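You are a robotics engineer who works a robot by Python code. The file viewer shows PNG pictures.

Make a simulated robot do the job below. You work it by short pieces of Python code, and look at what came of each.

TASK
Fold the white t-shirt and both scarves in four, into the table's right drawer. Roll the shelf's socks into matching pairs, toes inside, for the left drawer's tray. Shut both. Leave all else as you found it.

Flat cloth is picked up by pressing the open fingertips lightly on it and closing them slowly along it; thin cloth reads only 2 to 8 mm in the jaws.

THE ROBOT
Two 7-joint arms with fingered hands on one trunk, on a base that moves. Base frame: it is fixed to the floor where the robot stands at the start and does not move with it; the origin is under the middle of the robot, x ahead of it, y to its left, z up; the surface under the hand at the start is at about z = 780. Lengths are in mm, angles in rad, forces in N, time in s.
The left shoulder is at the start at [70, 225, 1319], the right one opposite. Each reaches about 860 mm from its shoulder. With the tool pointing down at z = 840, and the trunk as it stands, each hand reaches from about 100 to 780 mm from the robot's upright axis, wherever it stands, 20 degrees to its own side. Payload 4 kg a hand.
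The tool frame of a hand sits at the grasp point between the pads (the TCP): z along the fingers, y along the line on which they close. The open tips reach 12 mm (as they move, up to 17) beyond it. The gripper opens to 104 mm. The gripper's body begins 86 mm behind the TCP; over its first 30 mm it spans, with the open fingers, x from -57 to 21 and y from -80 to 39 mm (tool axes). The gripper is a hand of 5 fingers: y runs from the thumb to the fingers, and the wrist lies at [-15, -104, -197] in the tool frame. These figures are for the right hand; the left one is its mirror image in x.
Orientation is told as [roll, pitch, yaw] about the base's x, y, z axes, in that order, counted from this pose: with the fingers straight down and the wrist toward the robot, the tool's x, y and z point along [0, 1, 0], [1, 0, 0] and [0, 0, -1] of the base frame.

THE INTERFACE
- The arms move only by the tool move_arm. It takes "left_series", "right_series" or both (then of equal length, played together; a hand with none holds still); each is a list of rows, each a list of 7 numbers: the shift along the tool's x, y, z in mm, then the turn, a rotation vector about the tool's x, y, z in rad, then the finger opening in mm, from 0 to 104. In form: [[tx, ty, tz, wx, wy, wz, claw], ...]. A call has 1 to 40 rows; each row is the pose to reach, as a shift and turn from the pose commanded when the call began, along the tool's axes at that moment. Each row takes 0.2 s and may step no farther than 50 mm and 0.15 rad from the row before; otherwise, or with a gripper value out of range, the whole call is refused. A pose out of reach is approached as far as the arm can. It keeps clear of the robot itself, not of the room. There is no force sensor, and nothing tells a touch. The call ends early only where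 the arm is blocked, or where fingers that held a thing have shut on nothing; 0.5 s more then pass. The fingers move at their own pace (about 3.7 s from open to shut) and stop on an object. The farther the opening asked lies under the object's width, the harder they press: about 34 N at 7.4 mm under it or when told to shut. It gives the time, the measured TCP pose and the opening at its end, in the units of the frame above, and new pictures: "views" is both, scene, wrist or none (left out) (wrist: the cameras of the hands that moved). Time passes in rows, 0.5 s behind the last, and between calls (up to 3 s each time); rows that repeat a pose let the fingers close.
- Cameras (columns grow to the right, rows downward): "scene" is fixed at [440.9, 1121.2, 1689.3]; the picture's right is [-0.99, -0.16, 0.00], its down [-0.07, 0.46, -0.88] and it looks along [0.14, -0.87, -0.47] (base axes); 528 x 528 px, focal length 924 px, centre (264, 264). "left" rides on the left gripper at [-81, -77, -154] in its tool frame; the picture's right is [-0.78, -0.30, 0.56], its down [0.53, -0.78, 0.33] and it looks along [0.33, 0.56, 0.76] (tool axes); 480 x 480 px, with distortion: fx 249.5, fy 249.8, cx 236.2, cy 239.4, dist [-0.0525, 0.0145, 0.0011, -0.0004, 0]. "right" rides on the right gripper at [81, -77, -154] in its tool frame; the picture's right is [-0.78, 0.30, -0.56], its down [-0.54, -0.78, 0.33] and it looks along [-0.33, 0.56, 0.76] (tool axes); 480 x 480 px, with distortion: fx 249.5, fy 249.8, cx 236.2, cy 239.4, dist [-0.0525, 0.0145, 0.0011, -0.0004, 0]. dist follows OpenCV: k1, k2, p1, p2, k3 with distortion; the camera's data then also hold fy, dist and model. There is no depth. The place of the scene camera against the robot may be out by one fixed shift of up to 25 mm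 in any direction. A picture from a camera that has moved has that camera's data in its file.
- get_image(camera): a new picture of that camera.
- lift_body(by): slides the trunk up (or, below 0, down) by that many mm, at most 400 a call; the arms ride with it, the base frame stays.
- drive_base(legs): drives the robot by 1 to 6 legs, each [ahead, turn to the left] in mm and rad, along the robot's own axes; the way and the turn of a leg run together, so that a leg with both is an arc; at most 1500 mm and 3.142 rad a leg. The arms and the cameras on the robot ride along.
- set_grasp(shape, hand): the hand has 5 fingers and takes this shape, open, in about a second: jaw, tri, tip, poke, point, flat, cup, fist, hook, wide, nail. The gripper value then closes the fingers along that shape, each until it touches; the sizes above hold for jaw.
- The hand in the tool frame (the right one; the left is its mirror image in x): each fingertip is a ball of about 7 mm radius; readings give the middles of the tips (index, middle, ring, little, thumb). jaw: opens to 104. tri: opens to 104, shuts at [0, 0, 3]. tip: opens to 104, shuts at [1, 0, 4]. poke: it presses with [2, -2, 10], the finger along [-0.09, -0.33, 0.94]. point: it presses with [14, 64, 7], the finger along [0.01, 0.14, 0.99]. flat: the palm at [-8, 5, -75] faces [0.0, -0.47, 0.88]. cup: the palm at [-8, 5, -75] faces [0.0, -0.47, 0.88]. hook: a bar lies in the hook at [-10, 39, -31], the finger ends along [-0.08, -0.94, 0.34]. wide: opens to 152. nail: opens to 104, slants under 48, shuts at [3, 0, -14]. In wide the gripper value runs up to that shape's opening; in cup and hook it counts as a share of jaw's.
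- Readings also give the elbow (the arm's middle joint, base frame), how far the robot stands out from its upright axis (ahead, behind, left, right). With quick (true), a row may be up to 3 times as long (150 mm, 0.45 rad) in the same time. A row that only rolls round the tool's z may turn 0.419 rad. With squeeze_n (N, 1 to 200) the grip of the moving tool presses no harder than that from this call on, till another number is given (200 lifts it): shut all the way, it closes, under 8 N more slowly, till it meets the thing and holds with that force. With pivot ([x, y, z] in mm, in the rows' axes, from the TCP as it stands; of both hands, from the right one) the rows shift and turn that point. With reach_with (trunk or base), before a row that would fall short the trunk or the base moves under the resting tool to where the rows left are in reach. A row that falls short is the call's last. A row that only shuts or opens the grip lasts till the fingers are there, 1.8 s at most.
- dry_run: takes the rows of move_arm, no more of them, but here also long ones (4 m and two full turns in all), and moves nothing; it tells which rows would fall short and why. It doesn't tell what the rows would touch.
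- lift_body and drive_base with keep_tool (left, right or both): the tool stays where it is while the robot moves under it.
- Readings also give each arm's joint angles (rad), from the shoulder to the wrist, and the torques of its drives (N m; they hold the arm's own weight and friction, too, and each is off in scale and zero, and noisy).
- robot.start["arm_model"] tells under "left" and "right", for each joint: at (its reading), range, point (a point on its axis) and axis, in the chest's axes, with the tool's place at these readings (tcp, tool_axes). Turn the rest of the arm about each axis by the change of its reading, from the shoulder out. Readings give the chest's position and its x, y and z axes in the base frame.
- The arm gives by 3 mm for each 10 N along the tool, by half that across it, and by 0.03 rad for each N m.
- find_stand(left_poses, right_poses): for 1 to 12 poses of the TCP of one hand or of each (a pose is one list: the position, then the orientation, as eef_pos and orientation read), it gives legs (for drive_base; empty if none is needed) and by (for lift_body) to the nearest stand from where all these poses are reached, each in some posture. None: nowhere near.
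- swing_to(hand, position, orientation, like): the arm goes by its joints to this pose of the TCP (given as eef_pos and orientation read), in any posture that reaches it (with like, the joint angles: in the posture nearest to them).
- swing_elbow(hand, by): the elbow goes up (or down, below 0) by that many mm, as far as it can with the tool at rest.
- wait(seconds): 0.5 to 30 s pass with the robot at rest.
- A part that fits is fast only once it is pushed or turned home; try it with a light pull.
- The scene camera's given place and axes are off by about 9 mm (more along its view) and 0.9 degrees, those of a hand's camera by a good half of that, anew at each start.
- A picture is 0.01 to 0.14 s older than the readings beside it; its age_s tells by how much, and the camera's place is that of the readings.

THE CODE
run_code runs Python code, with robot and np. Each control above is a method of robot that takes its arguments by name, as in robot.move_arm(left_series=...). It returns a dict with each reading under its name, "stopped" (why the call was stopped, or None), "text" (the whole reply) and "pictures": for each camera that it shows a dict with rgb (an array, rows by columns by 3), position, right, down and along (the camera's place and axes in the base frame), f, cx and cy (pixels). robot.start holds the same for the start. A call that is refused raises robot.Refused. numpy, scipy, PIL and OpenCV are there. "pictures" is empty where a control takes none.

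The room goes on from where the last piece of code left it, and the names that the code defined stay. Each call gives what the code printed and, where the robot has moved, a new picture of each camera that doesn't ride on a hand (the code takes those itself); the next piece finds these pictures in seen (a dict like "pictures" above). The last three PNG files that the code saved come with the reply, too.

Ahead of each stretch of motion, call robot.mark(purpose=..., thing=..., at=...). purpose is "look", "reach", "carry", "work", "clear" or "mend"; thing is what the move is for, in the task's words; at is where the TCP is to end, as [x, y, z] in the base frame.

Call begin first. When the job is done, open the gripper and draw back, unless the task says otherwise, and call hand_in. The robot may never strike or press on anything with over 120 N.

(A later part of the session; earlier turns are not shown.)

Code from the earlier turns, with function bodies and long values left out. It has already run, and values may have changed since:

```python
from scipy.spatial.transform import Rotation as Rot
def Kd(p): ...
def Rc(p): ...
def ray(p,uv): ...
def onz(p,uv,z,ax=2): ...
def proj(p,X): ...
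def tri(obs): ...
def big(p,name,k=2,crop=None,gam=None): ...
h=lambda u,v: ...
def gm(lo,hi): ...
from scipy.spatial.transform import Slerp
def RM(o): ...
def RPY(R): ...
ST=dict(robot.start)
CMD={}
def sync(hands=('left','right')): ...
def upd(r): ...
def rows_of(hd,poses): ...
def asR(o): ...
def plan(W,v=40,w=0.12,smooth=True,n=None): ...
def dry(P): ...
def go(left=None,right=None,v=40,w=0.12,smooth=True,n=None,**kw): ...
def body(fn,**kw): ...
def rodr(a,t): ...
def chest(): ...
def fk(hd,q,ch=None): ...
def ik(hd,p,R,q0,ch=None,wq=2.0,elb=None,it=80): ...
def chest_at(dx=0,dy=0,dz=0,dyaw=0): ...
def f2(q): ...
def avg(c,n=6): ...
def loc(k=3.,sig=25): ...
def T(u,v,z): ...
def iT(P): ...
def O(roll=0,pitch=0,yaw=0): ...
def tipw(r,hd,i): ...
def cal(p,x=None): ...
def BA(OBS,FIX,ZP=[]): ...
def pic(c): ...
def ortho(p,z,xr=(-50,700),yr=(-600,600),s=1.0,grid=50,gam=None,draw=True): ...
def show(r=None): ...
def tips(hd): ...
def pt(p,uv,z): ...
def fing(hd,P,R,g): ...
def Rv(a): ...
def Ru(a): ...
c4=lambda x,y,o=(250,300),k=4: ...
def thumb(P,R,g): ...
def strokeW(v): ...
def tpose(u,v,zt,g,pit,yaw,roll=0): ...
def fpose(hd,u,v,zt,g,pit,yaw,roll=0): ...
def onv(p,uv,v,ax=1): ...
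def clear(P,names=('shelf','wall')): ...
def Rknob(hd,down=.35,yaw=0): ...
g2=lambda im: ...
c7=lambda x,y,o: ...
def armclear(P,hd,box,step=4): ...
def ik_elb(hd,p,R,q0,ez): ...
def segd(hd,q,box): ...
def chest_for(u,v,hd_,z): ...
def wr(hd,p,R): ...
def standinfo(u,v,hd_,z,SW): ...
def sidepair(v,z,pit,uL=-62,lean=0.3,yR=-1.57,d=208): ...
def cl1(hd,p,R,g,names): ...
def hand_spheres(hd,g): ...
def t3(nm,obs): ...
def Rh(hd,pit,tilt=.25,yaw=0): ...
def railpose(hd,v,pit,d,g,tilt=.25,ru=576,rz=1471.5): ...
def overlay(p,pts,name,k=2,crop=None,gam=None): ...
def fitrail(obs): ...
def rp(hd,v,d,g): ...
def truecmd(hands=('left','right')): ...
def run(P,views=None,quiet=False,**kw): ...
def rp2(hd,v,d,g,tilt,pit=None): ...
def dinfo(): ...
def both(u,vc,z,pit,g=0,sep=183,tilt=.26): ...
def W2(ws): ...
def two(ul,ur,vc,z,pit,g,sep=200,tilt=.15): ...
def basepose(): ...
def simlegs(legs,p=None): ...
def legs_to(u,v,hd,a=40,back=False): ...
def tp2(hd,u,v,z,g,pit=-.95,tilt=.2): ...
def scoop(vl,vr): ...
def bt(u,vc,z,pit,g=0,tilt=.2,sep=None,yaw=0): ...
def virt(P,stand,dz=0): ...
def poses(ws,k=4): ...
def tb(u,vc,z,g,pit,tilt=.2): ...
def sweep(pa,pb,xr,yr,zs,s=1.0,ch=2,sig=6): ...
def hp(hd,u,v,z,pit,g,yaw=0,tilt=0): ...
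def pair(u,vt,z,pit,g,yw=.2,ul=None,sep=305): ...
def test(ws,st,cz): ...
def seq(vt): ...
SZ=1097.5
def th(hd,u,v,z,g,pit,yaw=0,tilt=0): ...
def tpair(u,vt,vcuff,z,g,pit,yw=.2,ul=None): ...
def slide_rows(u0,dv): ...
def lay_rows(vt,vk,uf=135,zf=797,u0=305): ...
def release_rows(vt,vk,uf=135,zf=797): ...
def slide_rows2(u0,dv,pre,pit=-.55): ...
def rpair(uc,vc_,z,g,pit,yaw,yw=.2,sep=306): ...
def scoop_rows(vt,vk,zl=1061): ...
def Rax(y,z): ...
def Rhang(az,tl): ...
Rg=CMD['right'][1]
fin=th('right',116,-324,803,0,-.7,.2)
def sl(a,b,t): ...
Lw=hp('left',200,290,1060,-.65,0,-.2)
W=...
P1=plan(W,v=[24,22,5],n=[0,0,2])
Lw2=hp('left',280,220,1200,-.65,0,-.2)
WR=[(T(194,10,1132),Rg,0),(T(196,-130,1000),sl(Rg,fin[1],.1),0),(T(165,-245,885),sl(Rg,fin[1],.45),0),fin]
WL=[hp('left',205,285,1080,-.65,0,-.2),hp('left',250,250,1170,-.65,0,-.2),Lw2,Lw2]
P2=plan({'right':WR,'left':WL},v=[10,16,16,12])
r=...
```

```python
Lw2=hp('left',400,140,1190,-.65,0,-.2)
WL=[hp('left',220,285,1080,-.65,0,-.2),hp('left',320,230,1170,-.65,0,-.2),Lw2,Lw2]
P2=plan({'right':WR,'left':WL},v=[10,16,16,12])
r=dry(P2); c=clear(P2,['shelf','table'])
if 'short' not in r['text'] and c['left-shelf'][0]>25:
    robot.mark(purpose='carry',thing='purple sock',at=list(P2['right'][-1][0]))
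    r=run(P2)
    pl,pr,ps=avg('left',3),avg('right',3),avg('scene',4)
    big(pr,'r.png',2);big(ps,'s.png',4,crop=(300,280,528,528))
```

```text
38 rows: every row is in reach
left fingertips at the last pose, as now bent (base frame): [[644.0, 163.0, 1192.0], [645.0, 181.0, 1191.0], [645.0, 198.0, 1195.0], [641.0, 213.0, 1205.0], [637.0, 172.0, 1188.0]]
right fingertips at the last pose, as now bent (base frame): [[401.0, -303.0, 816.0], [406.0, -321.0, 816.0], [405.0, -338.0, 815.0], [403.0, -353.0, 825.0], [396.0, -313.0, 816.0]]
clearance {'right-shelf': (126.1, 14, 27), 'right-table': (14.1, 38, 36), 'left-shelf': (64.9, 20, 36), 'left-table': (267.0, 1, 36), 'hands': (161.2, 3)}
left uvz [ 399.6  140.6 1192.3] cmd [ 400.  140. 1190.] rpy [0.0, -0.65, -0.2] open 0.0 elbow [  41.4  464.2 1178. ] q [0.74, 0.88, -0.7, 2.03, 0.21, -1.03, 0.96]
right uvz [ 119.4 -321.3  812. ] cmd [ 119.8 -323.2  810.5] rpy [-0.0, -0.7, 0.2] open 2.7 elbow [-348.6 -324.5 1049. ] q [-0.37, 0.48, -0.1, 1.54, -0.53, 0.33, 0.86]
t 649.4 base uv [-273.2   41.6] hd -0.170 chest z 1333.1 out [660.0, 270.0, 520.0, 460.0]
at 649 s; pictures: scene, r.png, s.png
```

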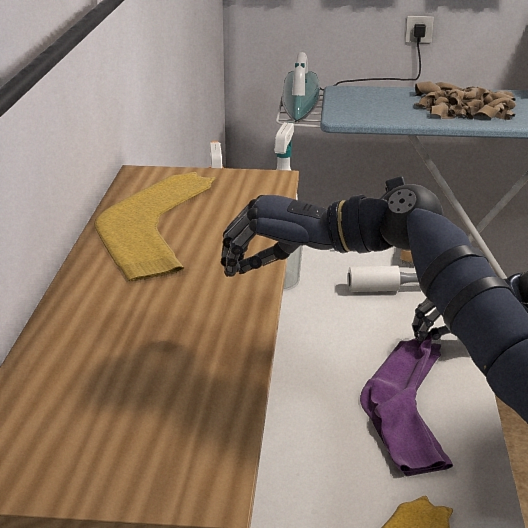

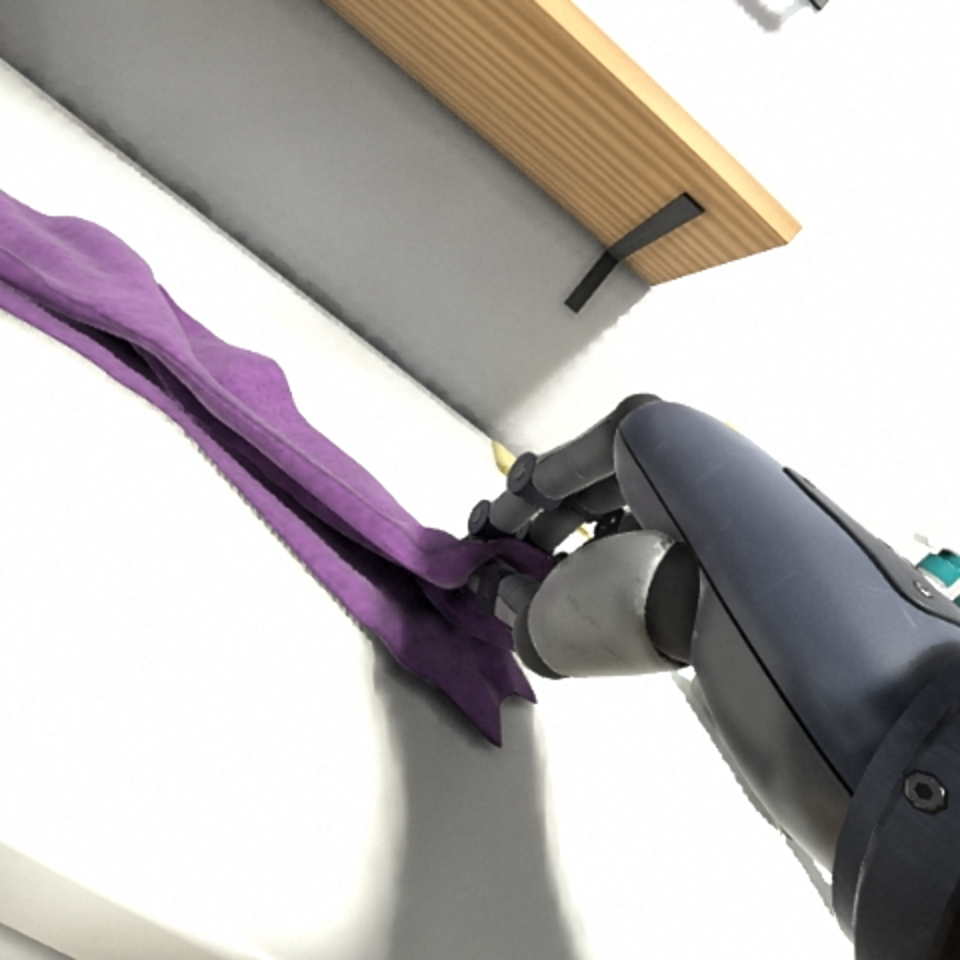

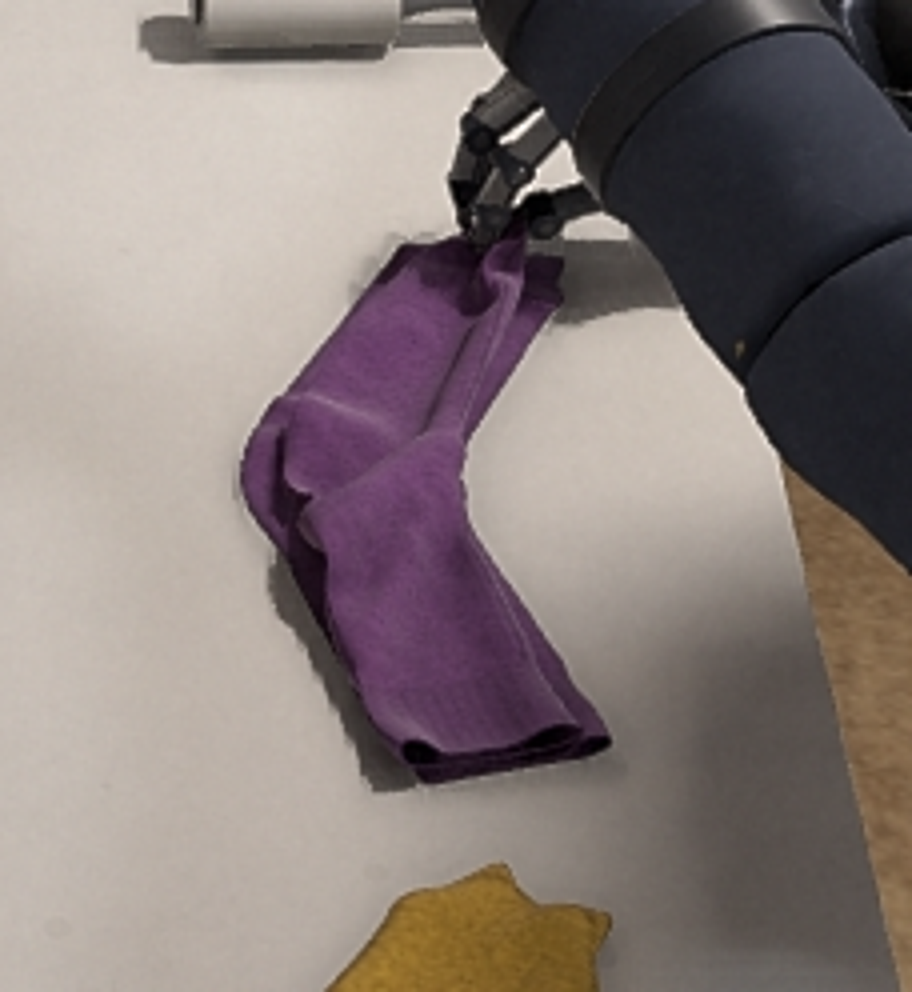

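```python
ps=avg('scene')
ortho(ps,SZ+2,xr=(340,680),yr=(-420,80),s=2).save('a.png')
for q in[(430,355),(392,346),(367,537),(260,559),(190,445),(315,445)]: print(pt(ps,h(*q),SZ+2))
```

```text
[ 500.2 -356.2 1099.5]
[ 536.5 -374.2 1099.5]
[ 497.9  -14.5 1099.5]
[ 566.2   24.3 1099.5]
[ 661.8 -155.5 1099.5]
[ 564.3 -163.9 1099.5]
at 649 s; pictures: a.png
```

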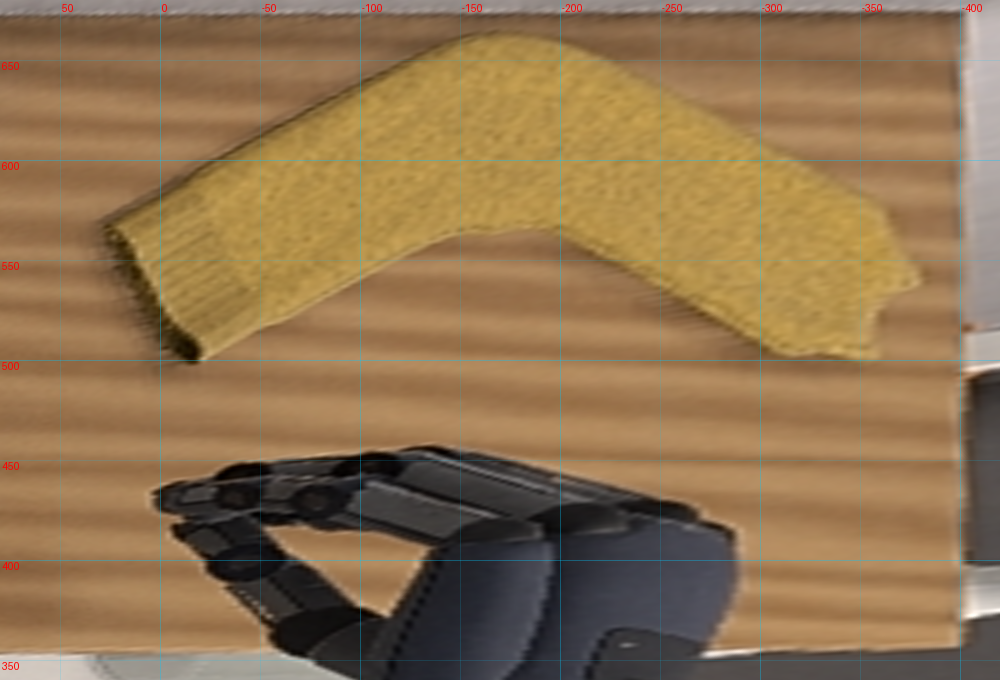

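```python
uf,zf,vt=116,803,-324
rel=[th('right',uf-8,vt,zf-4,22,-.7,.2),th('right',uf-38,vt,zf-5,44,-.62,.2),th('right',uf-42,vt,zf+35,44,-.55,.2),th('right',uf+40,vt+5,960,20,-.55,.2)]
P=plan({'right':rel},v=[8,9,14,30],n=[4,4,0,0])
r=dry(P); clear(P,['shelf','table'])
keep=copy.deepcopy(CMD) if 'copy' in globals() else None
import copy
keep=copy.deepcopy(CMD)
CMD['right']=list(P['right'][-1])
pre=[{'left':hp('left',410,100,1185,-.65,0,-.2),'right':th('right',270,-315,1140,0,-.65,.2)},{'left':hp('left',450,40,1170,-.65,0,-.2),'right':th('right',400,-310,1165,0,-.65,.2)}]
P2=slide_rows2(550,-433,pre,pit=-.65)
CMD.update(keep)
PP={'left':[tuple(CMD['left'])]*len(P['right'])+P2['left'],'right':P['right']+P2['right']}
r2=dry(PP); clear(PP,['shelf','wall','rail'])
```

```text
16 rows: every row is in reach
right fingertips at the last pose, as now bent (base frame): [[450.0, -292.0, 976.0], [456.0, -310.0, 976.0], [454.0, -327.0, 976.0], [454.0, -342.0, 987.0], [446.0, -301.0, 976.0]]
clearance {'right-shelf': (170.2, 16, 31), 'right-table': (8.6, 7, 36)}
56 rows: every row is in reach
left fingertips at the last pose, as now bent (base frame): [[569.0, -5.0, 1111.0], [570.0, 13.0, 1109.0], [569.0, 31.0, 1113.0], [562.0, 46.0, 1121.0], [563.0, 4.0, 1105.0]]
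right fingertips at the last pose, as now bent (base frame): [[592.0, -285.0, 1114.0], [598.0, -304.0, 1114.0], [597.0, -321.0, 1112.0], [592.0, -336.0, 1120.0], [588.0, -295.0, 1112.0]]
clearance {'left-shelf': (-3.7, 44, 36), 'left-wall': (102.0, 31, 18), 'left-rail': (219.2, 28, 35), 'right-shelf': (-3.7, 44, 36), 'right-wall': (102.0, 31, 18), 'right-rail': (218.9, 28, 35), 'hands': (131.9, 49)}
at 649 s; pictures: scene
```

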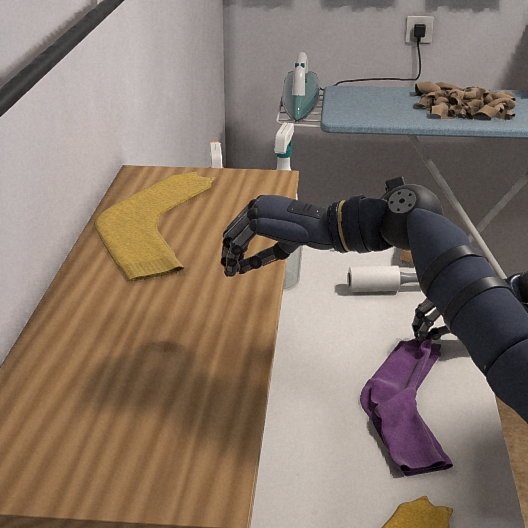

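```python
robot.mark(purpose='clear',thing='purple sock',at=list(P['right'][-1][0]))
r=run(P,quiet=True)
if not r.get('early'):
    P2=slide_rows2(550,-433,pre,pit=-.65)
    robot.mark(purpose='reach',thing='yellow sock',at=list(P2['right'][-1][0]))
    r=run(P2)
pl,pr,ps=avg('left',3),avg('right',3),avg('scene',4)
big(pl,'l.png',2);big(pr,'r.png',2);big(ps,'s.png',2)
```

```text
left uvz [ 311.6  -20.2 1108.7] cmd [ 312.6  -21.2 1107.1] rpy [0.0, -0.95, -0.21] open 64.6 elbow [  22.3  358.3 1077. ] q [0.53, 0.48, -1.06, 2.01, -0.78, -1.15, 1.34]
right uvz [ 312.7 -318.6 1108.9] cmd [ 312.6 -320.8 1107.1] rpy [0.0, -0.95, 0.2] open 64.6 elbow [-193.9 -438.5 1115. ] q [0.3, 0.82, -0.45, 1.84, 0.06, -0.18, 0.78]
t 663.6 base uv [-273.2   41.6] hd -0.170 chest z 1333.5 out [680.0, 270.0, 410.0, 560.0]
at 664 s; pictures: scene, l.png, r.png, s.png
```

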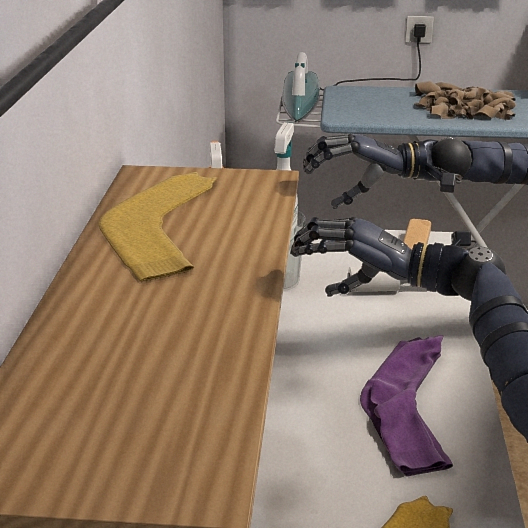

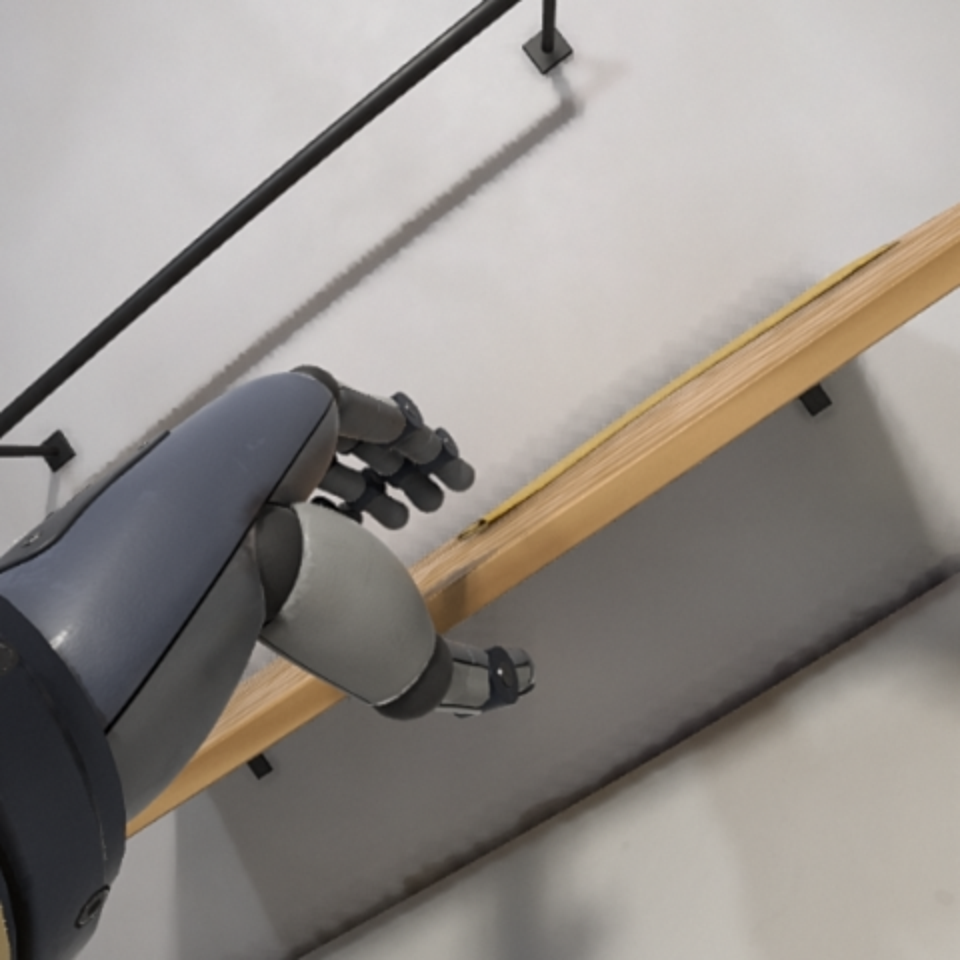

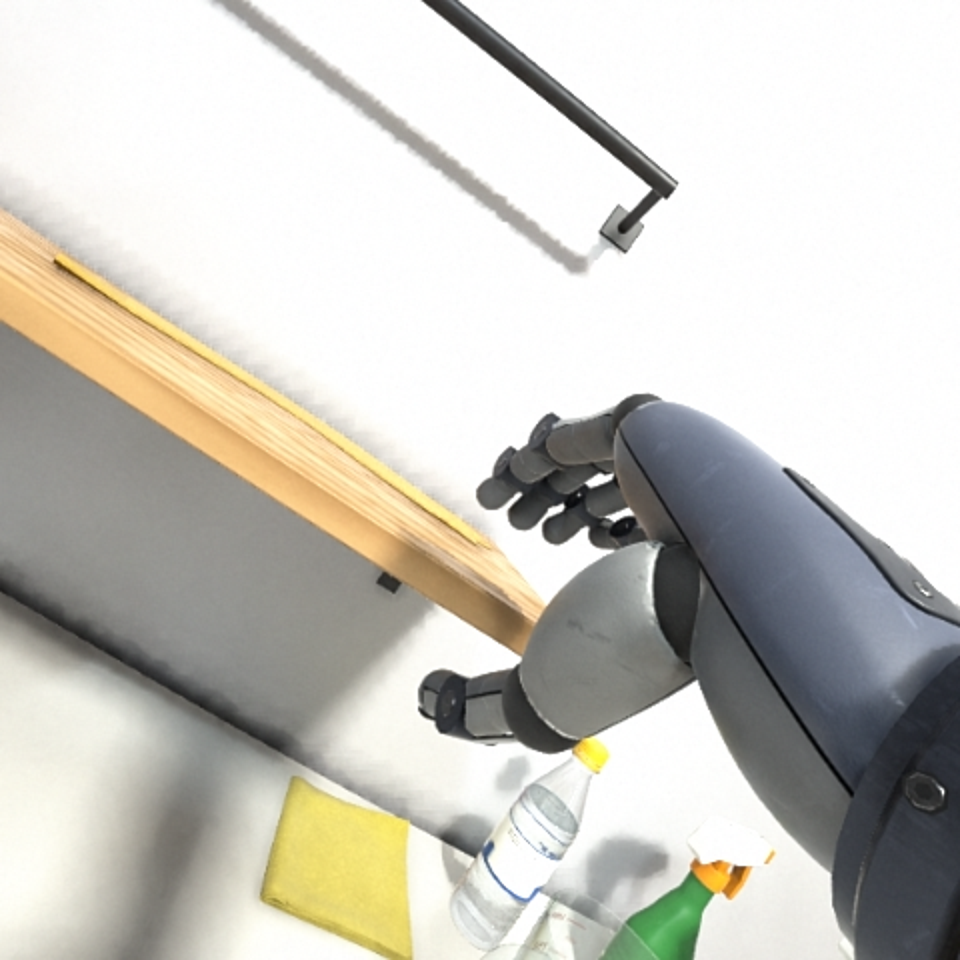

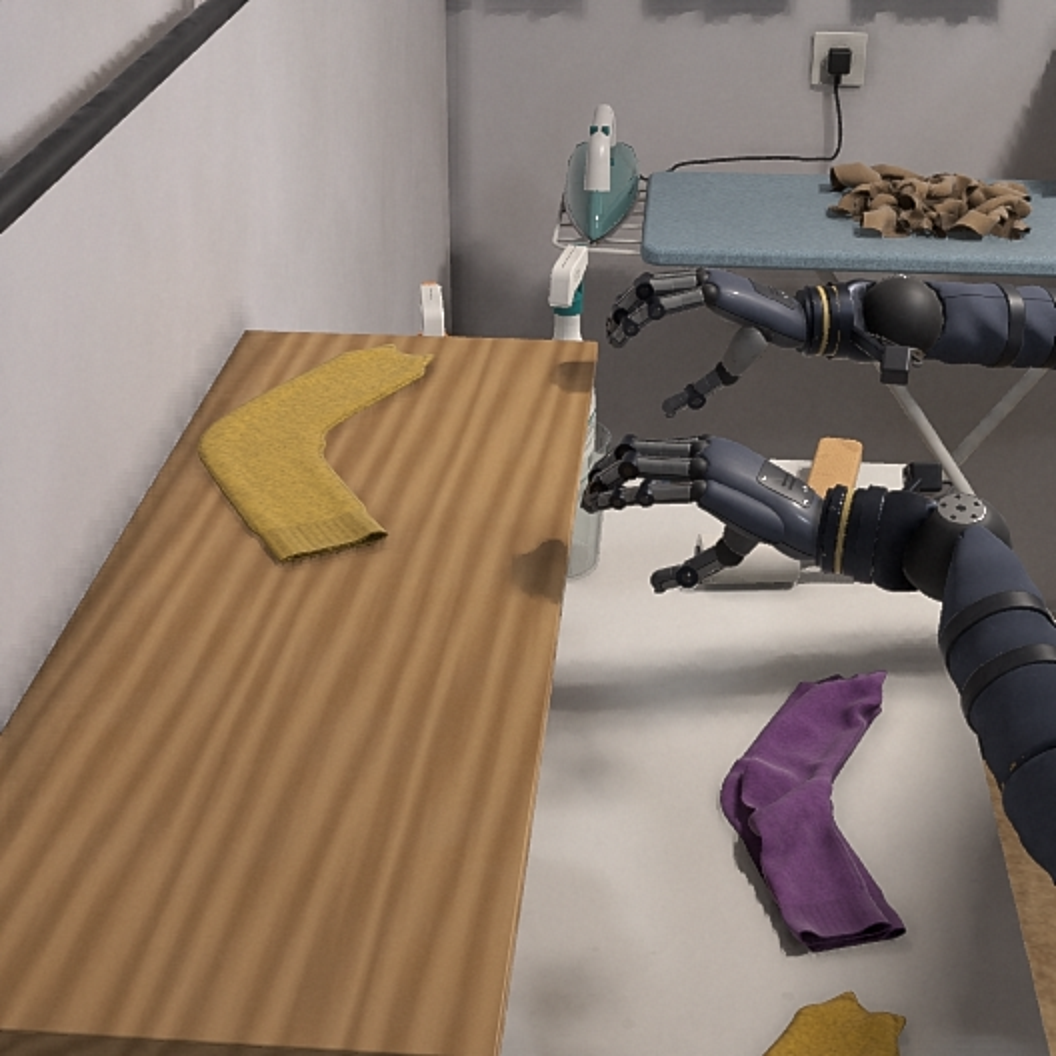

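```python
for q in[(433,355),(392,346),(387,535),(281,561),(200,450),(325,445)]: print(pt(ps,h(*q),SZ+2))
zc=SZ+2.2+7-6.5
def yp(ul,ur,z,pit=-.55,g=0): return {'left':th('left',ul,-28,z,g,pit,-.2),'right':th('right',ur,-308,z,g,pit,.2)}
ws=[tpair(305,-320,-20,1120,40,-.8),yp(420,420,1145,-.65,10),yp(536,548,1125,-.6),yp(536,548,zc,-.6),yp(536,548,zc,-.6),yp(498,506,zc,-.58)]
P=plan(W2(ws),v=[16,32,30,8,8,10],w=.1,n=[0,0,0,0,2,0])
r=dry(P); c=clear(P,['shelf','wall','rail'])
if 'short' not in r['text']:
    robot.mark(purpose='mend',thing='yellow sock',at=list(P['right'][-1][0]))
    r=run(P)
    ps=avg('scene',3); big(ps,'s.png',4,crop=(70,120,330,330))
    print(ST['left_torques'] if 'left_torques' in ST else [k for k in ST])
```

```text
[ 497.6 -356.5 1099.5]
[ 536.5 -374.2 1099.5]
[ 484.3  -18.7 1099.5]
[ 551.1   25.9 1099.5]
[ 651.7 -147.1 1099.5]
[ 556.5 -164.6 1099.5]
20 rows: every row is in reach
left fingertips at the last pose, as now bent (base frame): [[788.0, -1.0, 1128.0], [790.0, 16.0, 1128.0], [790.0, 33.0, 1132.0], [786.0, 48.0, 1144.0], [721.0, 14.0, 1085.0]]
right fingertips at the last pose, as now bent (base frame): [[816.0, -250.0, 1127.0], [821.0, -266.0, 1127.0], [825.0, -283.0, 1130.0], [823.0, -298.0, 1143.0], [752.0, -275.0, 1084.0]]
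clearance {'left-shelf': (-6.7, 14, 36), 'left-wall': (115.4, 11, 20), 'left-rail': (226.9, 9, 35), 'right-shelf': (-6.7, 14, 36), 'right-wall': (103.4, 11, 20), 'right-rail': (225.6, 9, 26), 'hands': (130.0, 7)}
left uvz [ 501.1  -28.  1110.1] cmd [ 502.6  -28.9 1107.2] rpy [-0.0, -0.59, -0.2] open 0.0 elbow [ 115.7  281.  1151. ] q [0.93, 0.29, -0.87, 1.32, -0.04, -0.89, 0.94]
right uvz [ 511.3 -304.5 1109.8] cmd [ 510.6 -307.1 1107.2] rpy [0.0, -0.58, 0.21] open 0.0 elbow [  24.1 -381.9 1261. ] q [1.32, 0.5, -1.43, 0.9, 1.34, -0.24, 0.03]
t 668.2 base uv [-273.2   41.6] hd -0.170 chest z 1333.6 out [860.0, 270.0, 360.0, 460.0]
['stopped', 'text', 't', 'left_eef_pos', 'left_orientation', 'left_opening', 'left_shape', 'left_fingertips', 'left_joint angles', 'left_joint torques', 'left_elbow', 'right_eef_pos', 'right_orientation', 'right_opening', 'right_shape', 'right_fingertips', 'right_joint angles', 'right_joint torques', 'right_elbow', 'trunk travel left (down, up)', 'robot x, y, heading', 'stands out', 'chest position', 'chest axes', 'pictures', 'arm_model', "left joints allow a turn about the tool's z of", "right joints allow a turn about the tool's z of", 'right hand out of reach, approached as far as the arm can', 'stopped in row 9 (right hand)']
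at 668 s; pictures: scene, s.png
```

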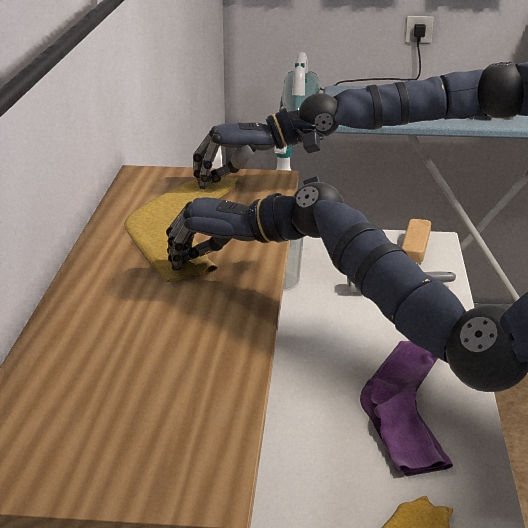

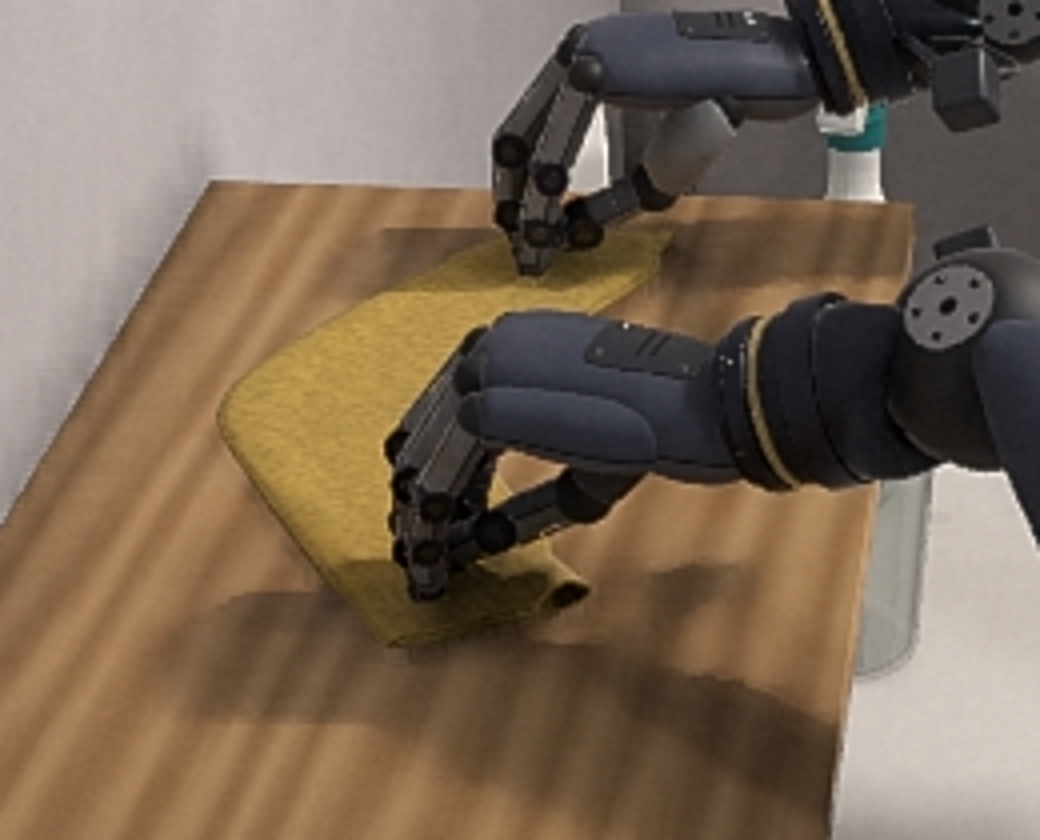

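```python
zc2=zc-.5
ws=[yp(374,376,zc2),yp(374,376,zc2),yp(370,372,1125,-.58,10),tpair(305,-323,-24,1118,45,-.8),tpair(292,-325,-24,1072,66,-.95)]
P=plan(W2(ws),v=[14,8,10,16,14],w=.1,n=[0,1,0,0,0])
r=dry(P); c=clear(P,['shelf'])
if 'short' not in r['text']:
    robot.mark(purpose='reach',thing='yellow sock',at=list(P['right'][-1][0]))
    r=run(P)
    pl,pr,ps=avg('left',3),avg('right',3),avg('scene',4)
    big(pl,'l.png',2);big(pr,'r.png',2);big(ps,'s.png',2)
```

```text
20 rows: every row is in reach
left fingertips at the last pose, as now bent (base frame): [[568.0, -11.0, 1109.0], [571.0, 4.0, 1111.0], [568.0, 24.0, 1109.0], [561.0, 39.0, 1118.0], [565.0, -2.0, 1111.0]]
right fingertips at the last pose, as now bent (base frame): [[590.0, -287.0, 1109.0], [596.0, -304.0, 1110.0], [595.0, -321.0, 1108.0], [590.0, -338.0, 1117.0], [589.0, -296.0, 1111.0]]
clearance {'left-shelf': (-7.2, 8, 36), 'right-shelf': (-7.2, 8, 36), 'hands': (128.9, 13)}
left uvz [ 311.7  -27.3 1109.5] cmd [ 312.6  -28.2 1107.1] rpy [0.0, -0.95, -0.2] open 66.7 elbow [  26.8  352.  1078. ] q [0.55, 0.47, -1.08, 2.0, -0.79, -1.17, 1.35]
right uvz [ 312.  -318.7 1108.9] cmd [ 312.6 -320.8 1107.1] rpy [-0.0, -0.95, 0.2] open 63.1 elbow [-194.1 -441.5 1119. ] q [0.3, 0.83, -0.47, 1.84, -0.06, -0.18, 0.9]
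t 672.6 base uv [-273.2   41.6] hd -0.170 chest z 1334.0 out [680.0, 270.0, 410.0, 570.0]
at 673 s; pictures: scene, l.png, r.png, s.png
```

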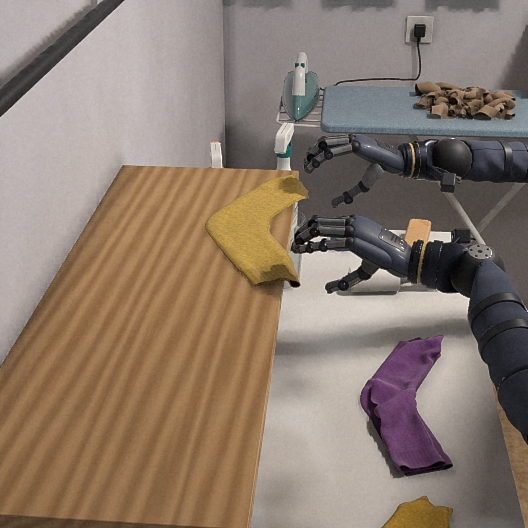

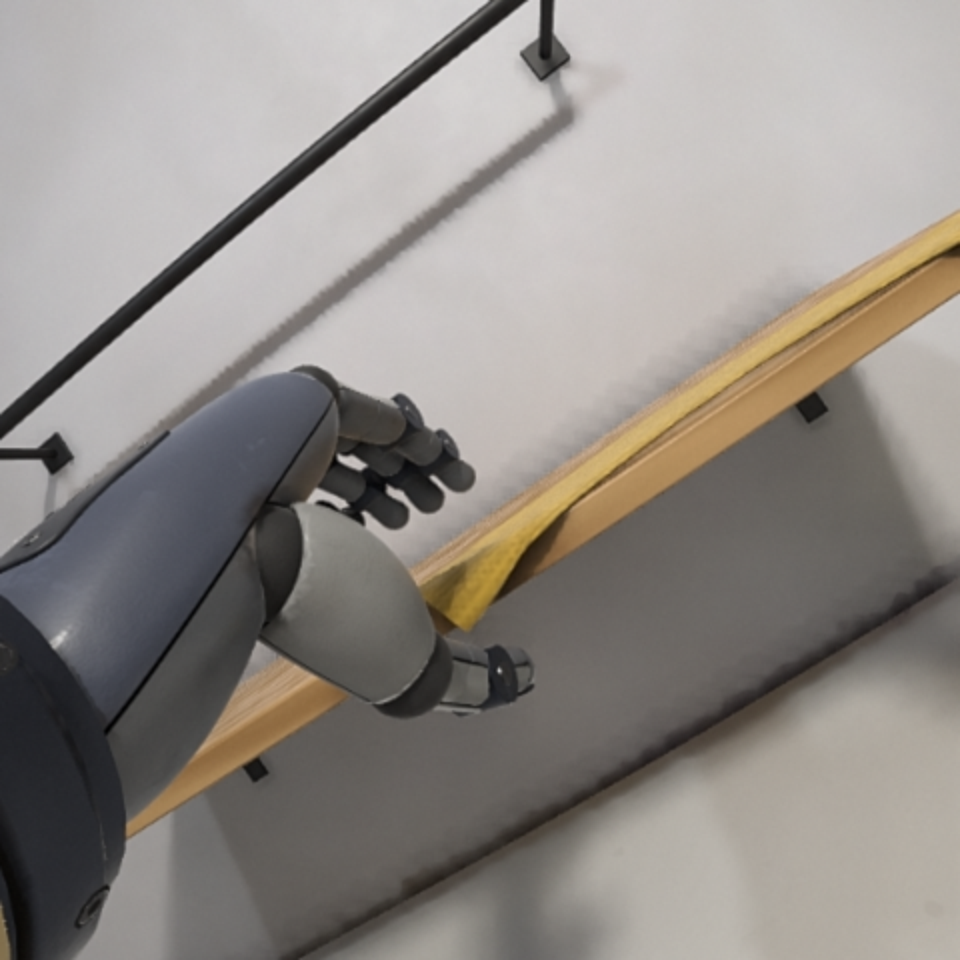

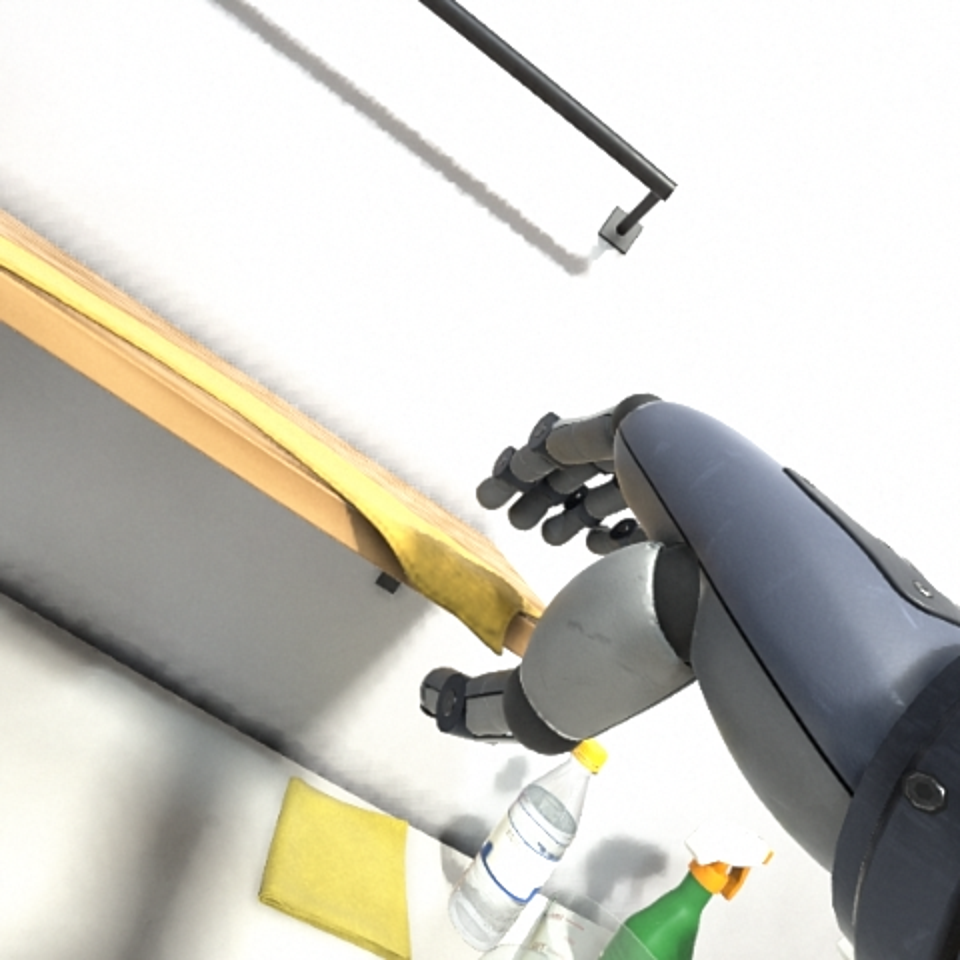

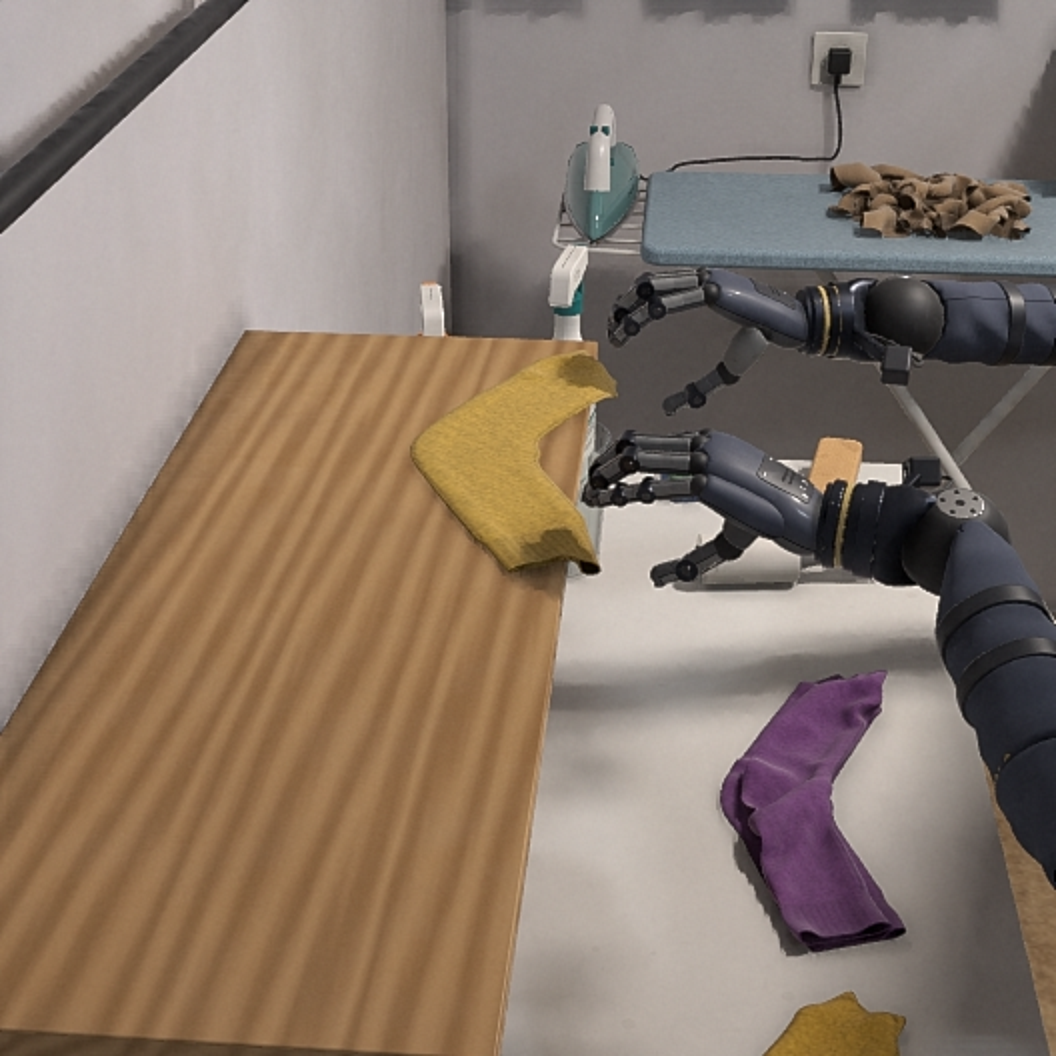

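```python
t3('cuff',[(pl,(468,630)),(ps,(599,571))])
P=scoop_rows(-327,-25,1060)
r=dry(P)
if 'short' not in r['text']:
    robot.mark(purpose='reach',thing='yellow sock',at=list(P['right'][-1][0]))
    r=run(P,squeeze_n=200)
    pl,pr=avg('left',2),avg('right',2)
    big(pl,'l.png',4,crop=(160,200,330,360));big(pr,'r.png',4,crop=(150,210,320,370))
    def ttips(hd):
        R=RM(ST[hd+'_orientation']);p=np.array(ST[hd+'_eef_pos'])
        X=(np.array(ST[hd+'_fingertips'])-p)@R
        print(hd,X.round(0).tolist(),'gaps',(np.linalg.norm(X[:4]-X[4],axis=1)-14).round(1))
    ttips('left');ttips('right')
```

```text
cuff [ 332.9   -8.9 1082.6] [0.3, 0.3]
22 rows: every row is in reach
left fingertips at the last pose, as now bent (base frame): [[626.0, -8.0, 1146.0], [628.0, 9.0, 1146.0], [627.0, 27.0, 1148.0], [621.0, 42.0, 1157.0], [580.0, 4.0, 1080.0]]
right fingertips at the last pose, as now bent (base frame): [[648.0, -284.0, 1145.0], [653.0, -301.0, 1145.0], [655.0, -318.0, 1147.0], [649.0, -334.0, 1155.0], [604.0, -303.0, 1080.0]]
left uvz [ 348.7  -24.6 1115.3] cmd [ 349.8  -25.4 1113.3] rpy [-0.0, -0.95, -0.2] open 2.9 elbow [  40.6  348.9 1087. ] q [0.6, 0.46, -1.03, 1.91, -0.72, -1.09, 1.35]
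right uvz [ 349.9 -324.5 1114.6] cmd [ 349.8 -326.6 1113.3] rpy [-0.0, -0.95, 0.2] open 3.4 elbow [-158.  -441.3 1128. ] q [0.47, 0.81, -0.58, 1.71, -0.01, -0.16, 0.9]
t 679.0 base uv [-273.2   41.6] hd -0.170 chest z 1333.1 out [700.0, 270.0, 410.0, 560.0]
left [[-67.0, -1255.0, 156.0], [-67.0, -1245.0, 173.0], [-70.0, -1238.0, 188.0], [-67.0, -1239.0, 206.0], [-76.0, -1253.0, 166.0]] gaps [-0.7  0.4 13.6 29.4]
right [[467.0, -1200.0, 231.0], [466.0, -1211.0, 218.0], [469.0, -1223.0, 206.0], [474.0, -1240.0, 202.0], [460.0, -1209.0, 228.0]] gaps [-2.3 -2.1 13.1 28.8]
at 679 s; pictures: scene, l.png, r.png
```

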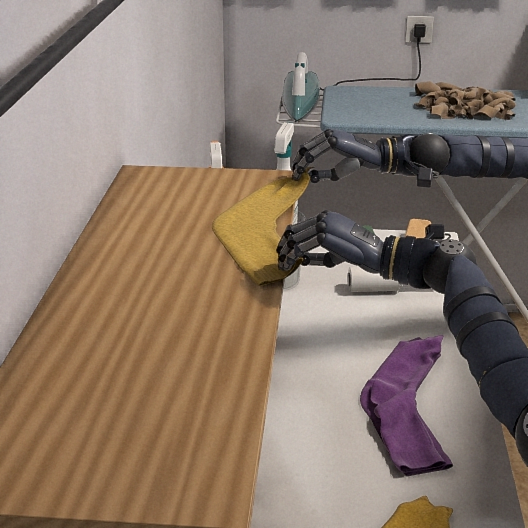

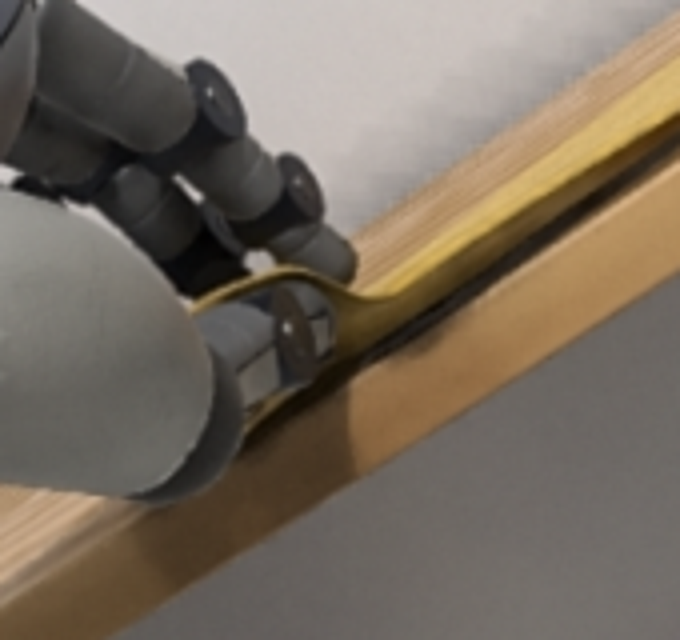

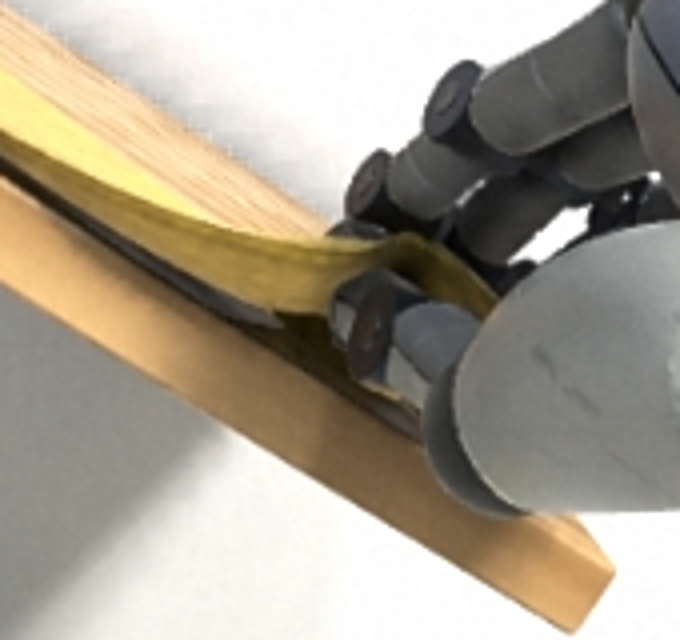

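```python
ps=avg('scene',3)
ws=[tpair(315,-327,-26,1140,0,-.8),tpair(255,-326,-26,1135,0,-.65),rpair(245,-60,1030,0,-.6,0,sep=300),tpair(285,112,412,985,0,-.6),tpair(300,112,412,945,0,-.6),tpair(270,112,412,905,0,-.6),tpair(178,112,412,830,0,-.65),tpair(133,112,412,801,0,-.7)]
P=plan(W2(ws),v=[14,20,28,28,22,14,16,10])
r=dry(P); c=clear(P,['shelf','table'])
ortho(ps,SZ+2,xr=(300,520),yr=(-420,80),s=2).save('a.png')
```

```text
42 rows: every row is in reach
left fingertips at the last pose, as now bent (base frame): [[366.0, 413.0, 815.0], [366.0, 432.0, 814.0], [363.0, 449.0, 813.0], [358.0, 463.0, 824.0], [357.0, 422.0, 811.0]]
right fingertips at the last pose, as now bent (base frame): [[388.0, 133.0, 814.0], [389.0, 116.0, 811.0], [391.0, 98.0, 812.0], [388.0, 83.0, 823.0], [380.0, 126.0, 812.0]]
clearance {'left-shelf': (17.6, 1, 36), 'left-table': (12.1, 42, 36), 'right-shelf': (17.6, 1, 36), 'right-table': (12.1, 42, 36), 'hands': (151.2, 20)}
at 679 s; pictures: scene, a.png
```

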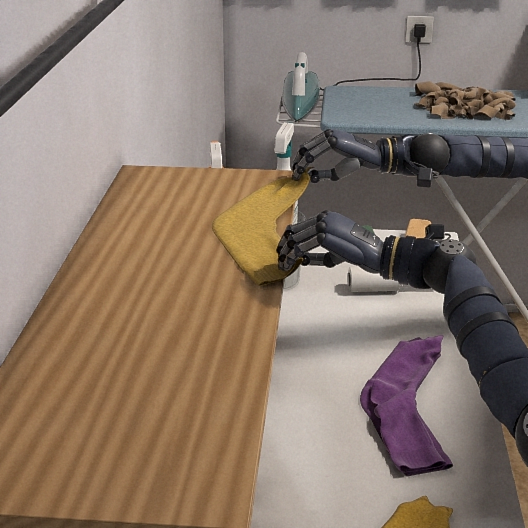

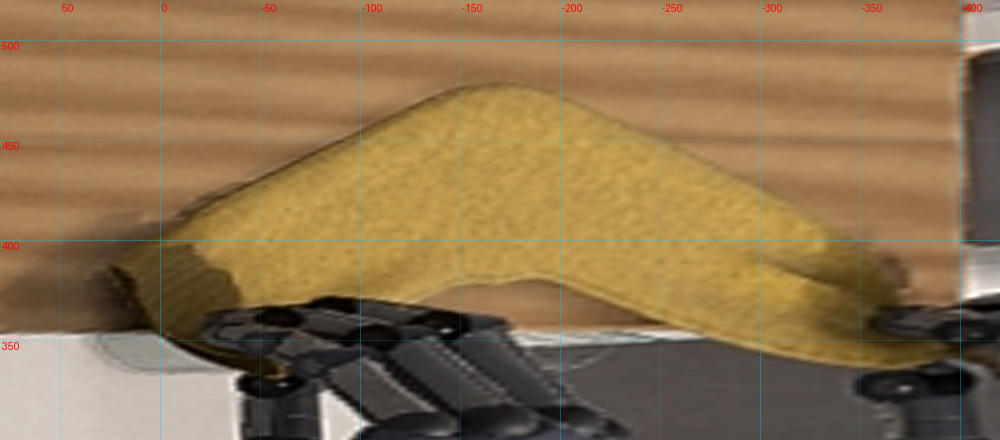

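```python
ws=[tpair(315,-327,-26,1140,0,-.8),tpair(255,-326,-27,1135,0,-.65),rpair(245,-40,1040,0,-.6,0,sep=298),tpair(285,116,415,985,0,-.6)]
P=plan(W2(ws),v=[12,16,24,24])
r=dry(P); c=clear(P,['shelf','table'])
if 'short' not in r['text']:
    robot.mark(purpose='carry',thing='yellow sock',at=list(P['right'][-1][0]))
    r=run(P)
    pl,pr=avg('left',2),avg('right',2)
    big(pl,'l.png',2);big(pr,'r.png',2)
```

```text
28 rows: every row is in reach
left fingertips at the last pose, as now bent (base frame): [[518.0, 427.0, 997.0], [519.0, 446.0, 997.0], [515.0, 463.0, 997.0], [511.0, 477.0, 1008.0], [509.0, 436.0, 995.0]]
right fingertips at the last pose, as now bent (base frame): [[541.0, 149.0, 996.0], [541.0, 132.0, 994.0], [543.0, 114.0, 995.0], [541.0, 100.0, 1007.0], [532.0, 142.0, 995.0]]
clearance {'left-shelf': (15.2, 1, 36), 'left-table': (196.1, 28, 36), 'right-shelf': (15.2, 1, 36), 'right-table': (196.1, 28, 36), 'hands': (149.1, 19)}
left uvz [289.8 415.2 994.3] cmd [289.5 414.1 992.1] rpy [0.01, -0.6, -0.19] open 2.9 elbow [ -88.7  573.4 1315. ] q [-0.1, 1.57, -0.75, 1.79, -1.25, -0.56, 2.76]
right uvz [289.3 118.8 992.3] cmd [289.5 116.9 992.1] rpy [-0.01, -0.6, 0.21] open 3.2 elbow [ -56.5 -176.2 1055. ] q [0.54, -0.09, -1.19, 1.47, -0.56, -0.99, 1.09]
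t 686.1 base uv [-273.2   41.6] hd -0.170 chest z 1333.6 out [570.0, 270.0, 580.0, 320.0]
at 687 s; pictures: scene, l.png, r.png
```

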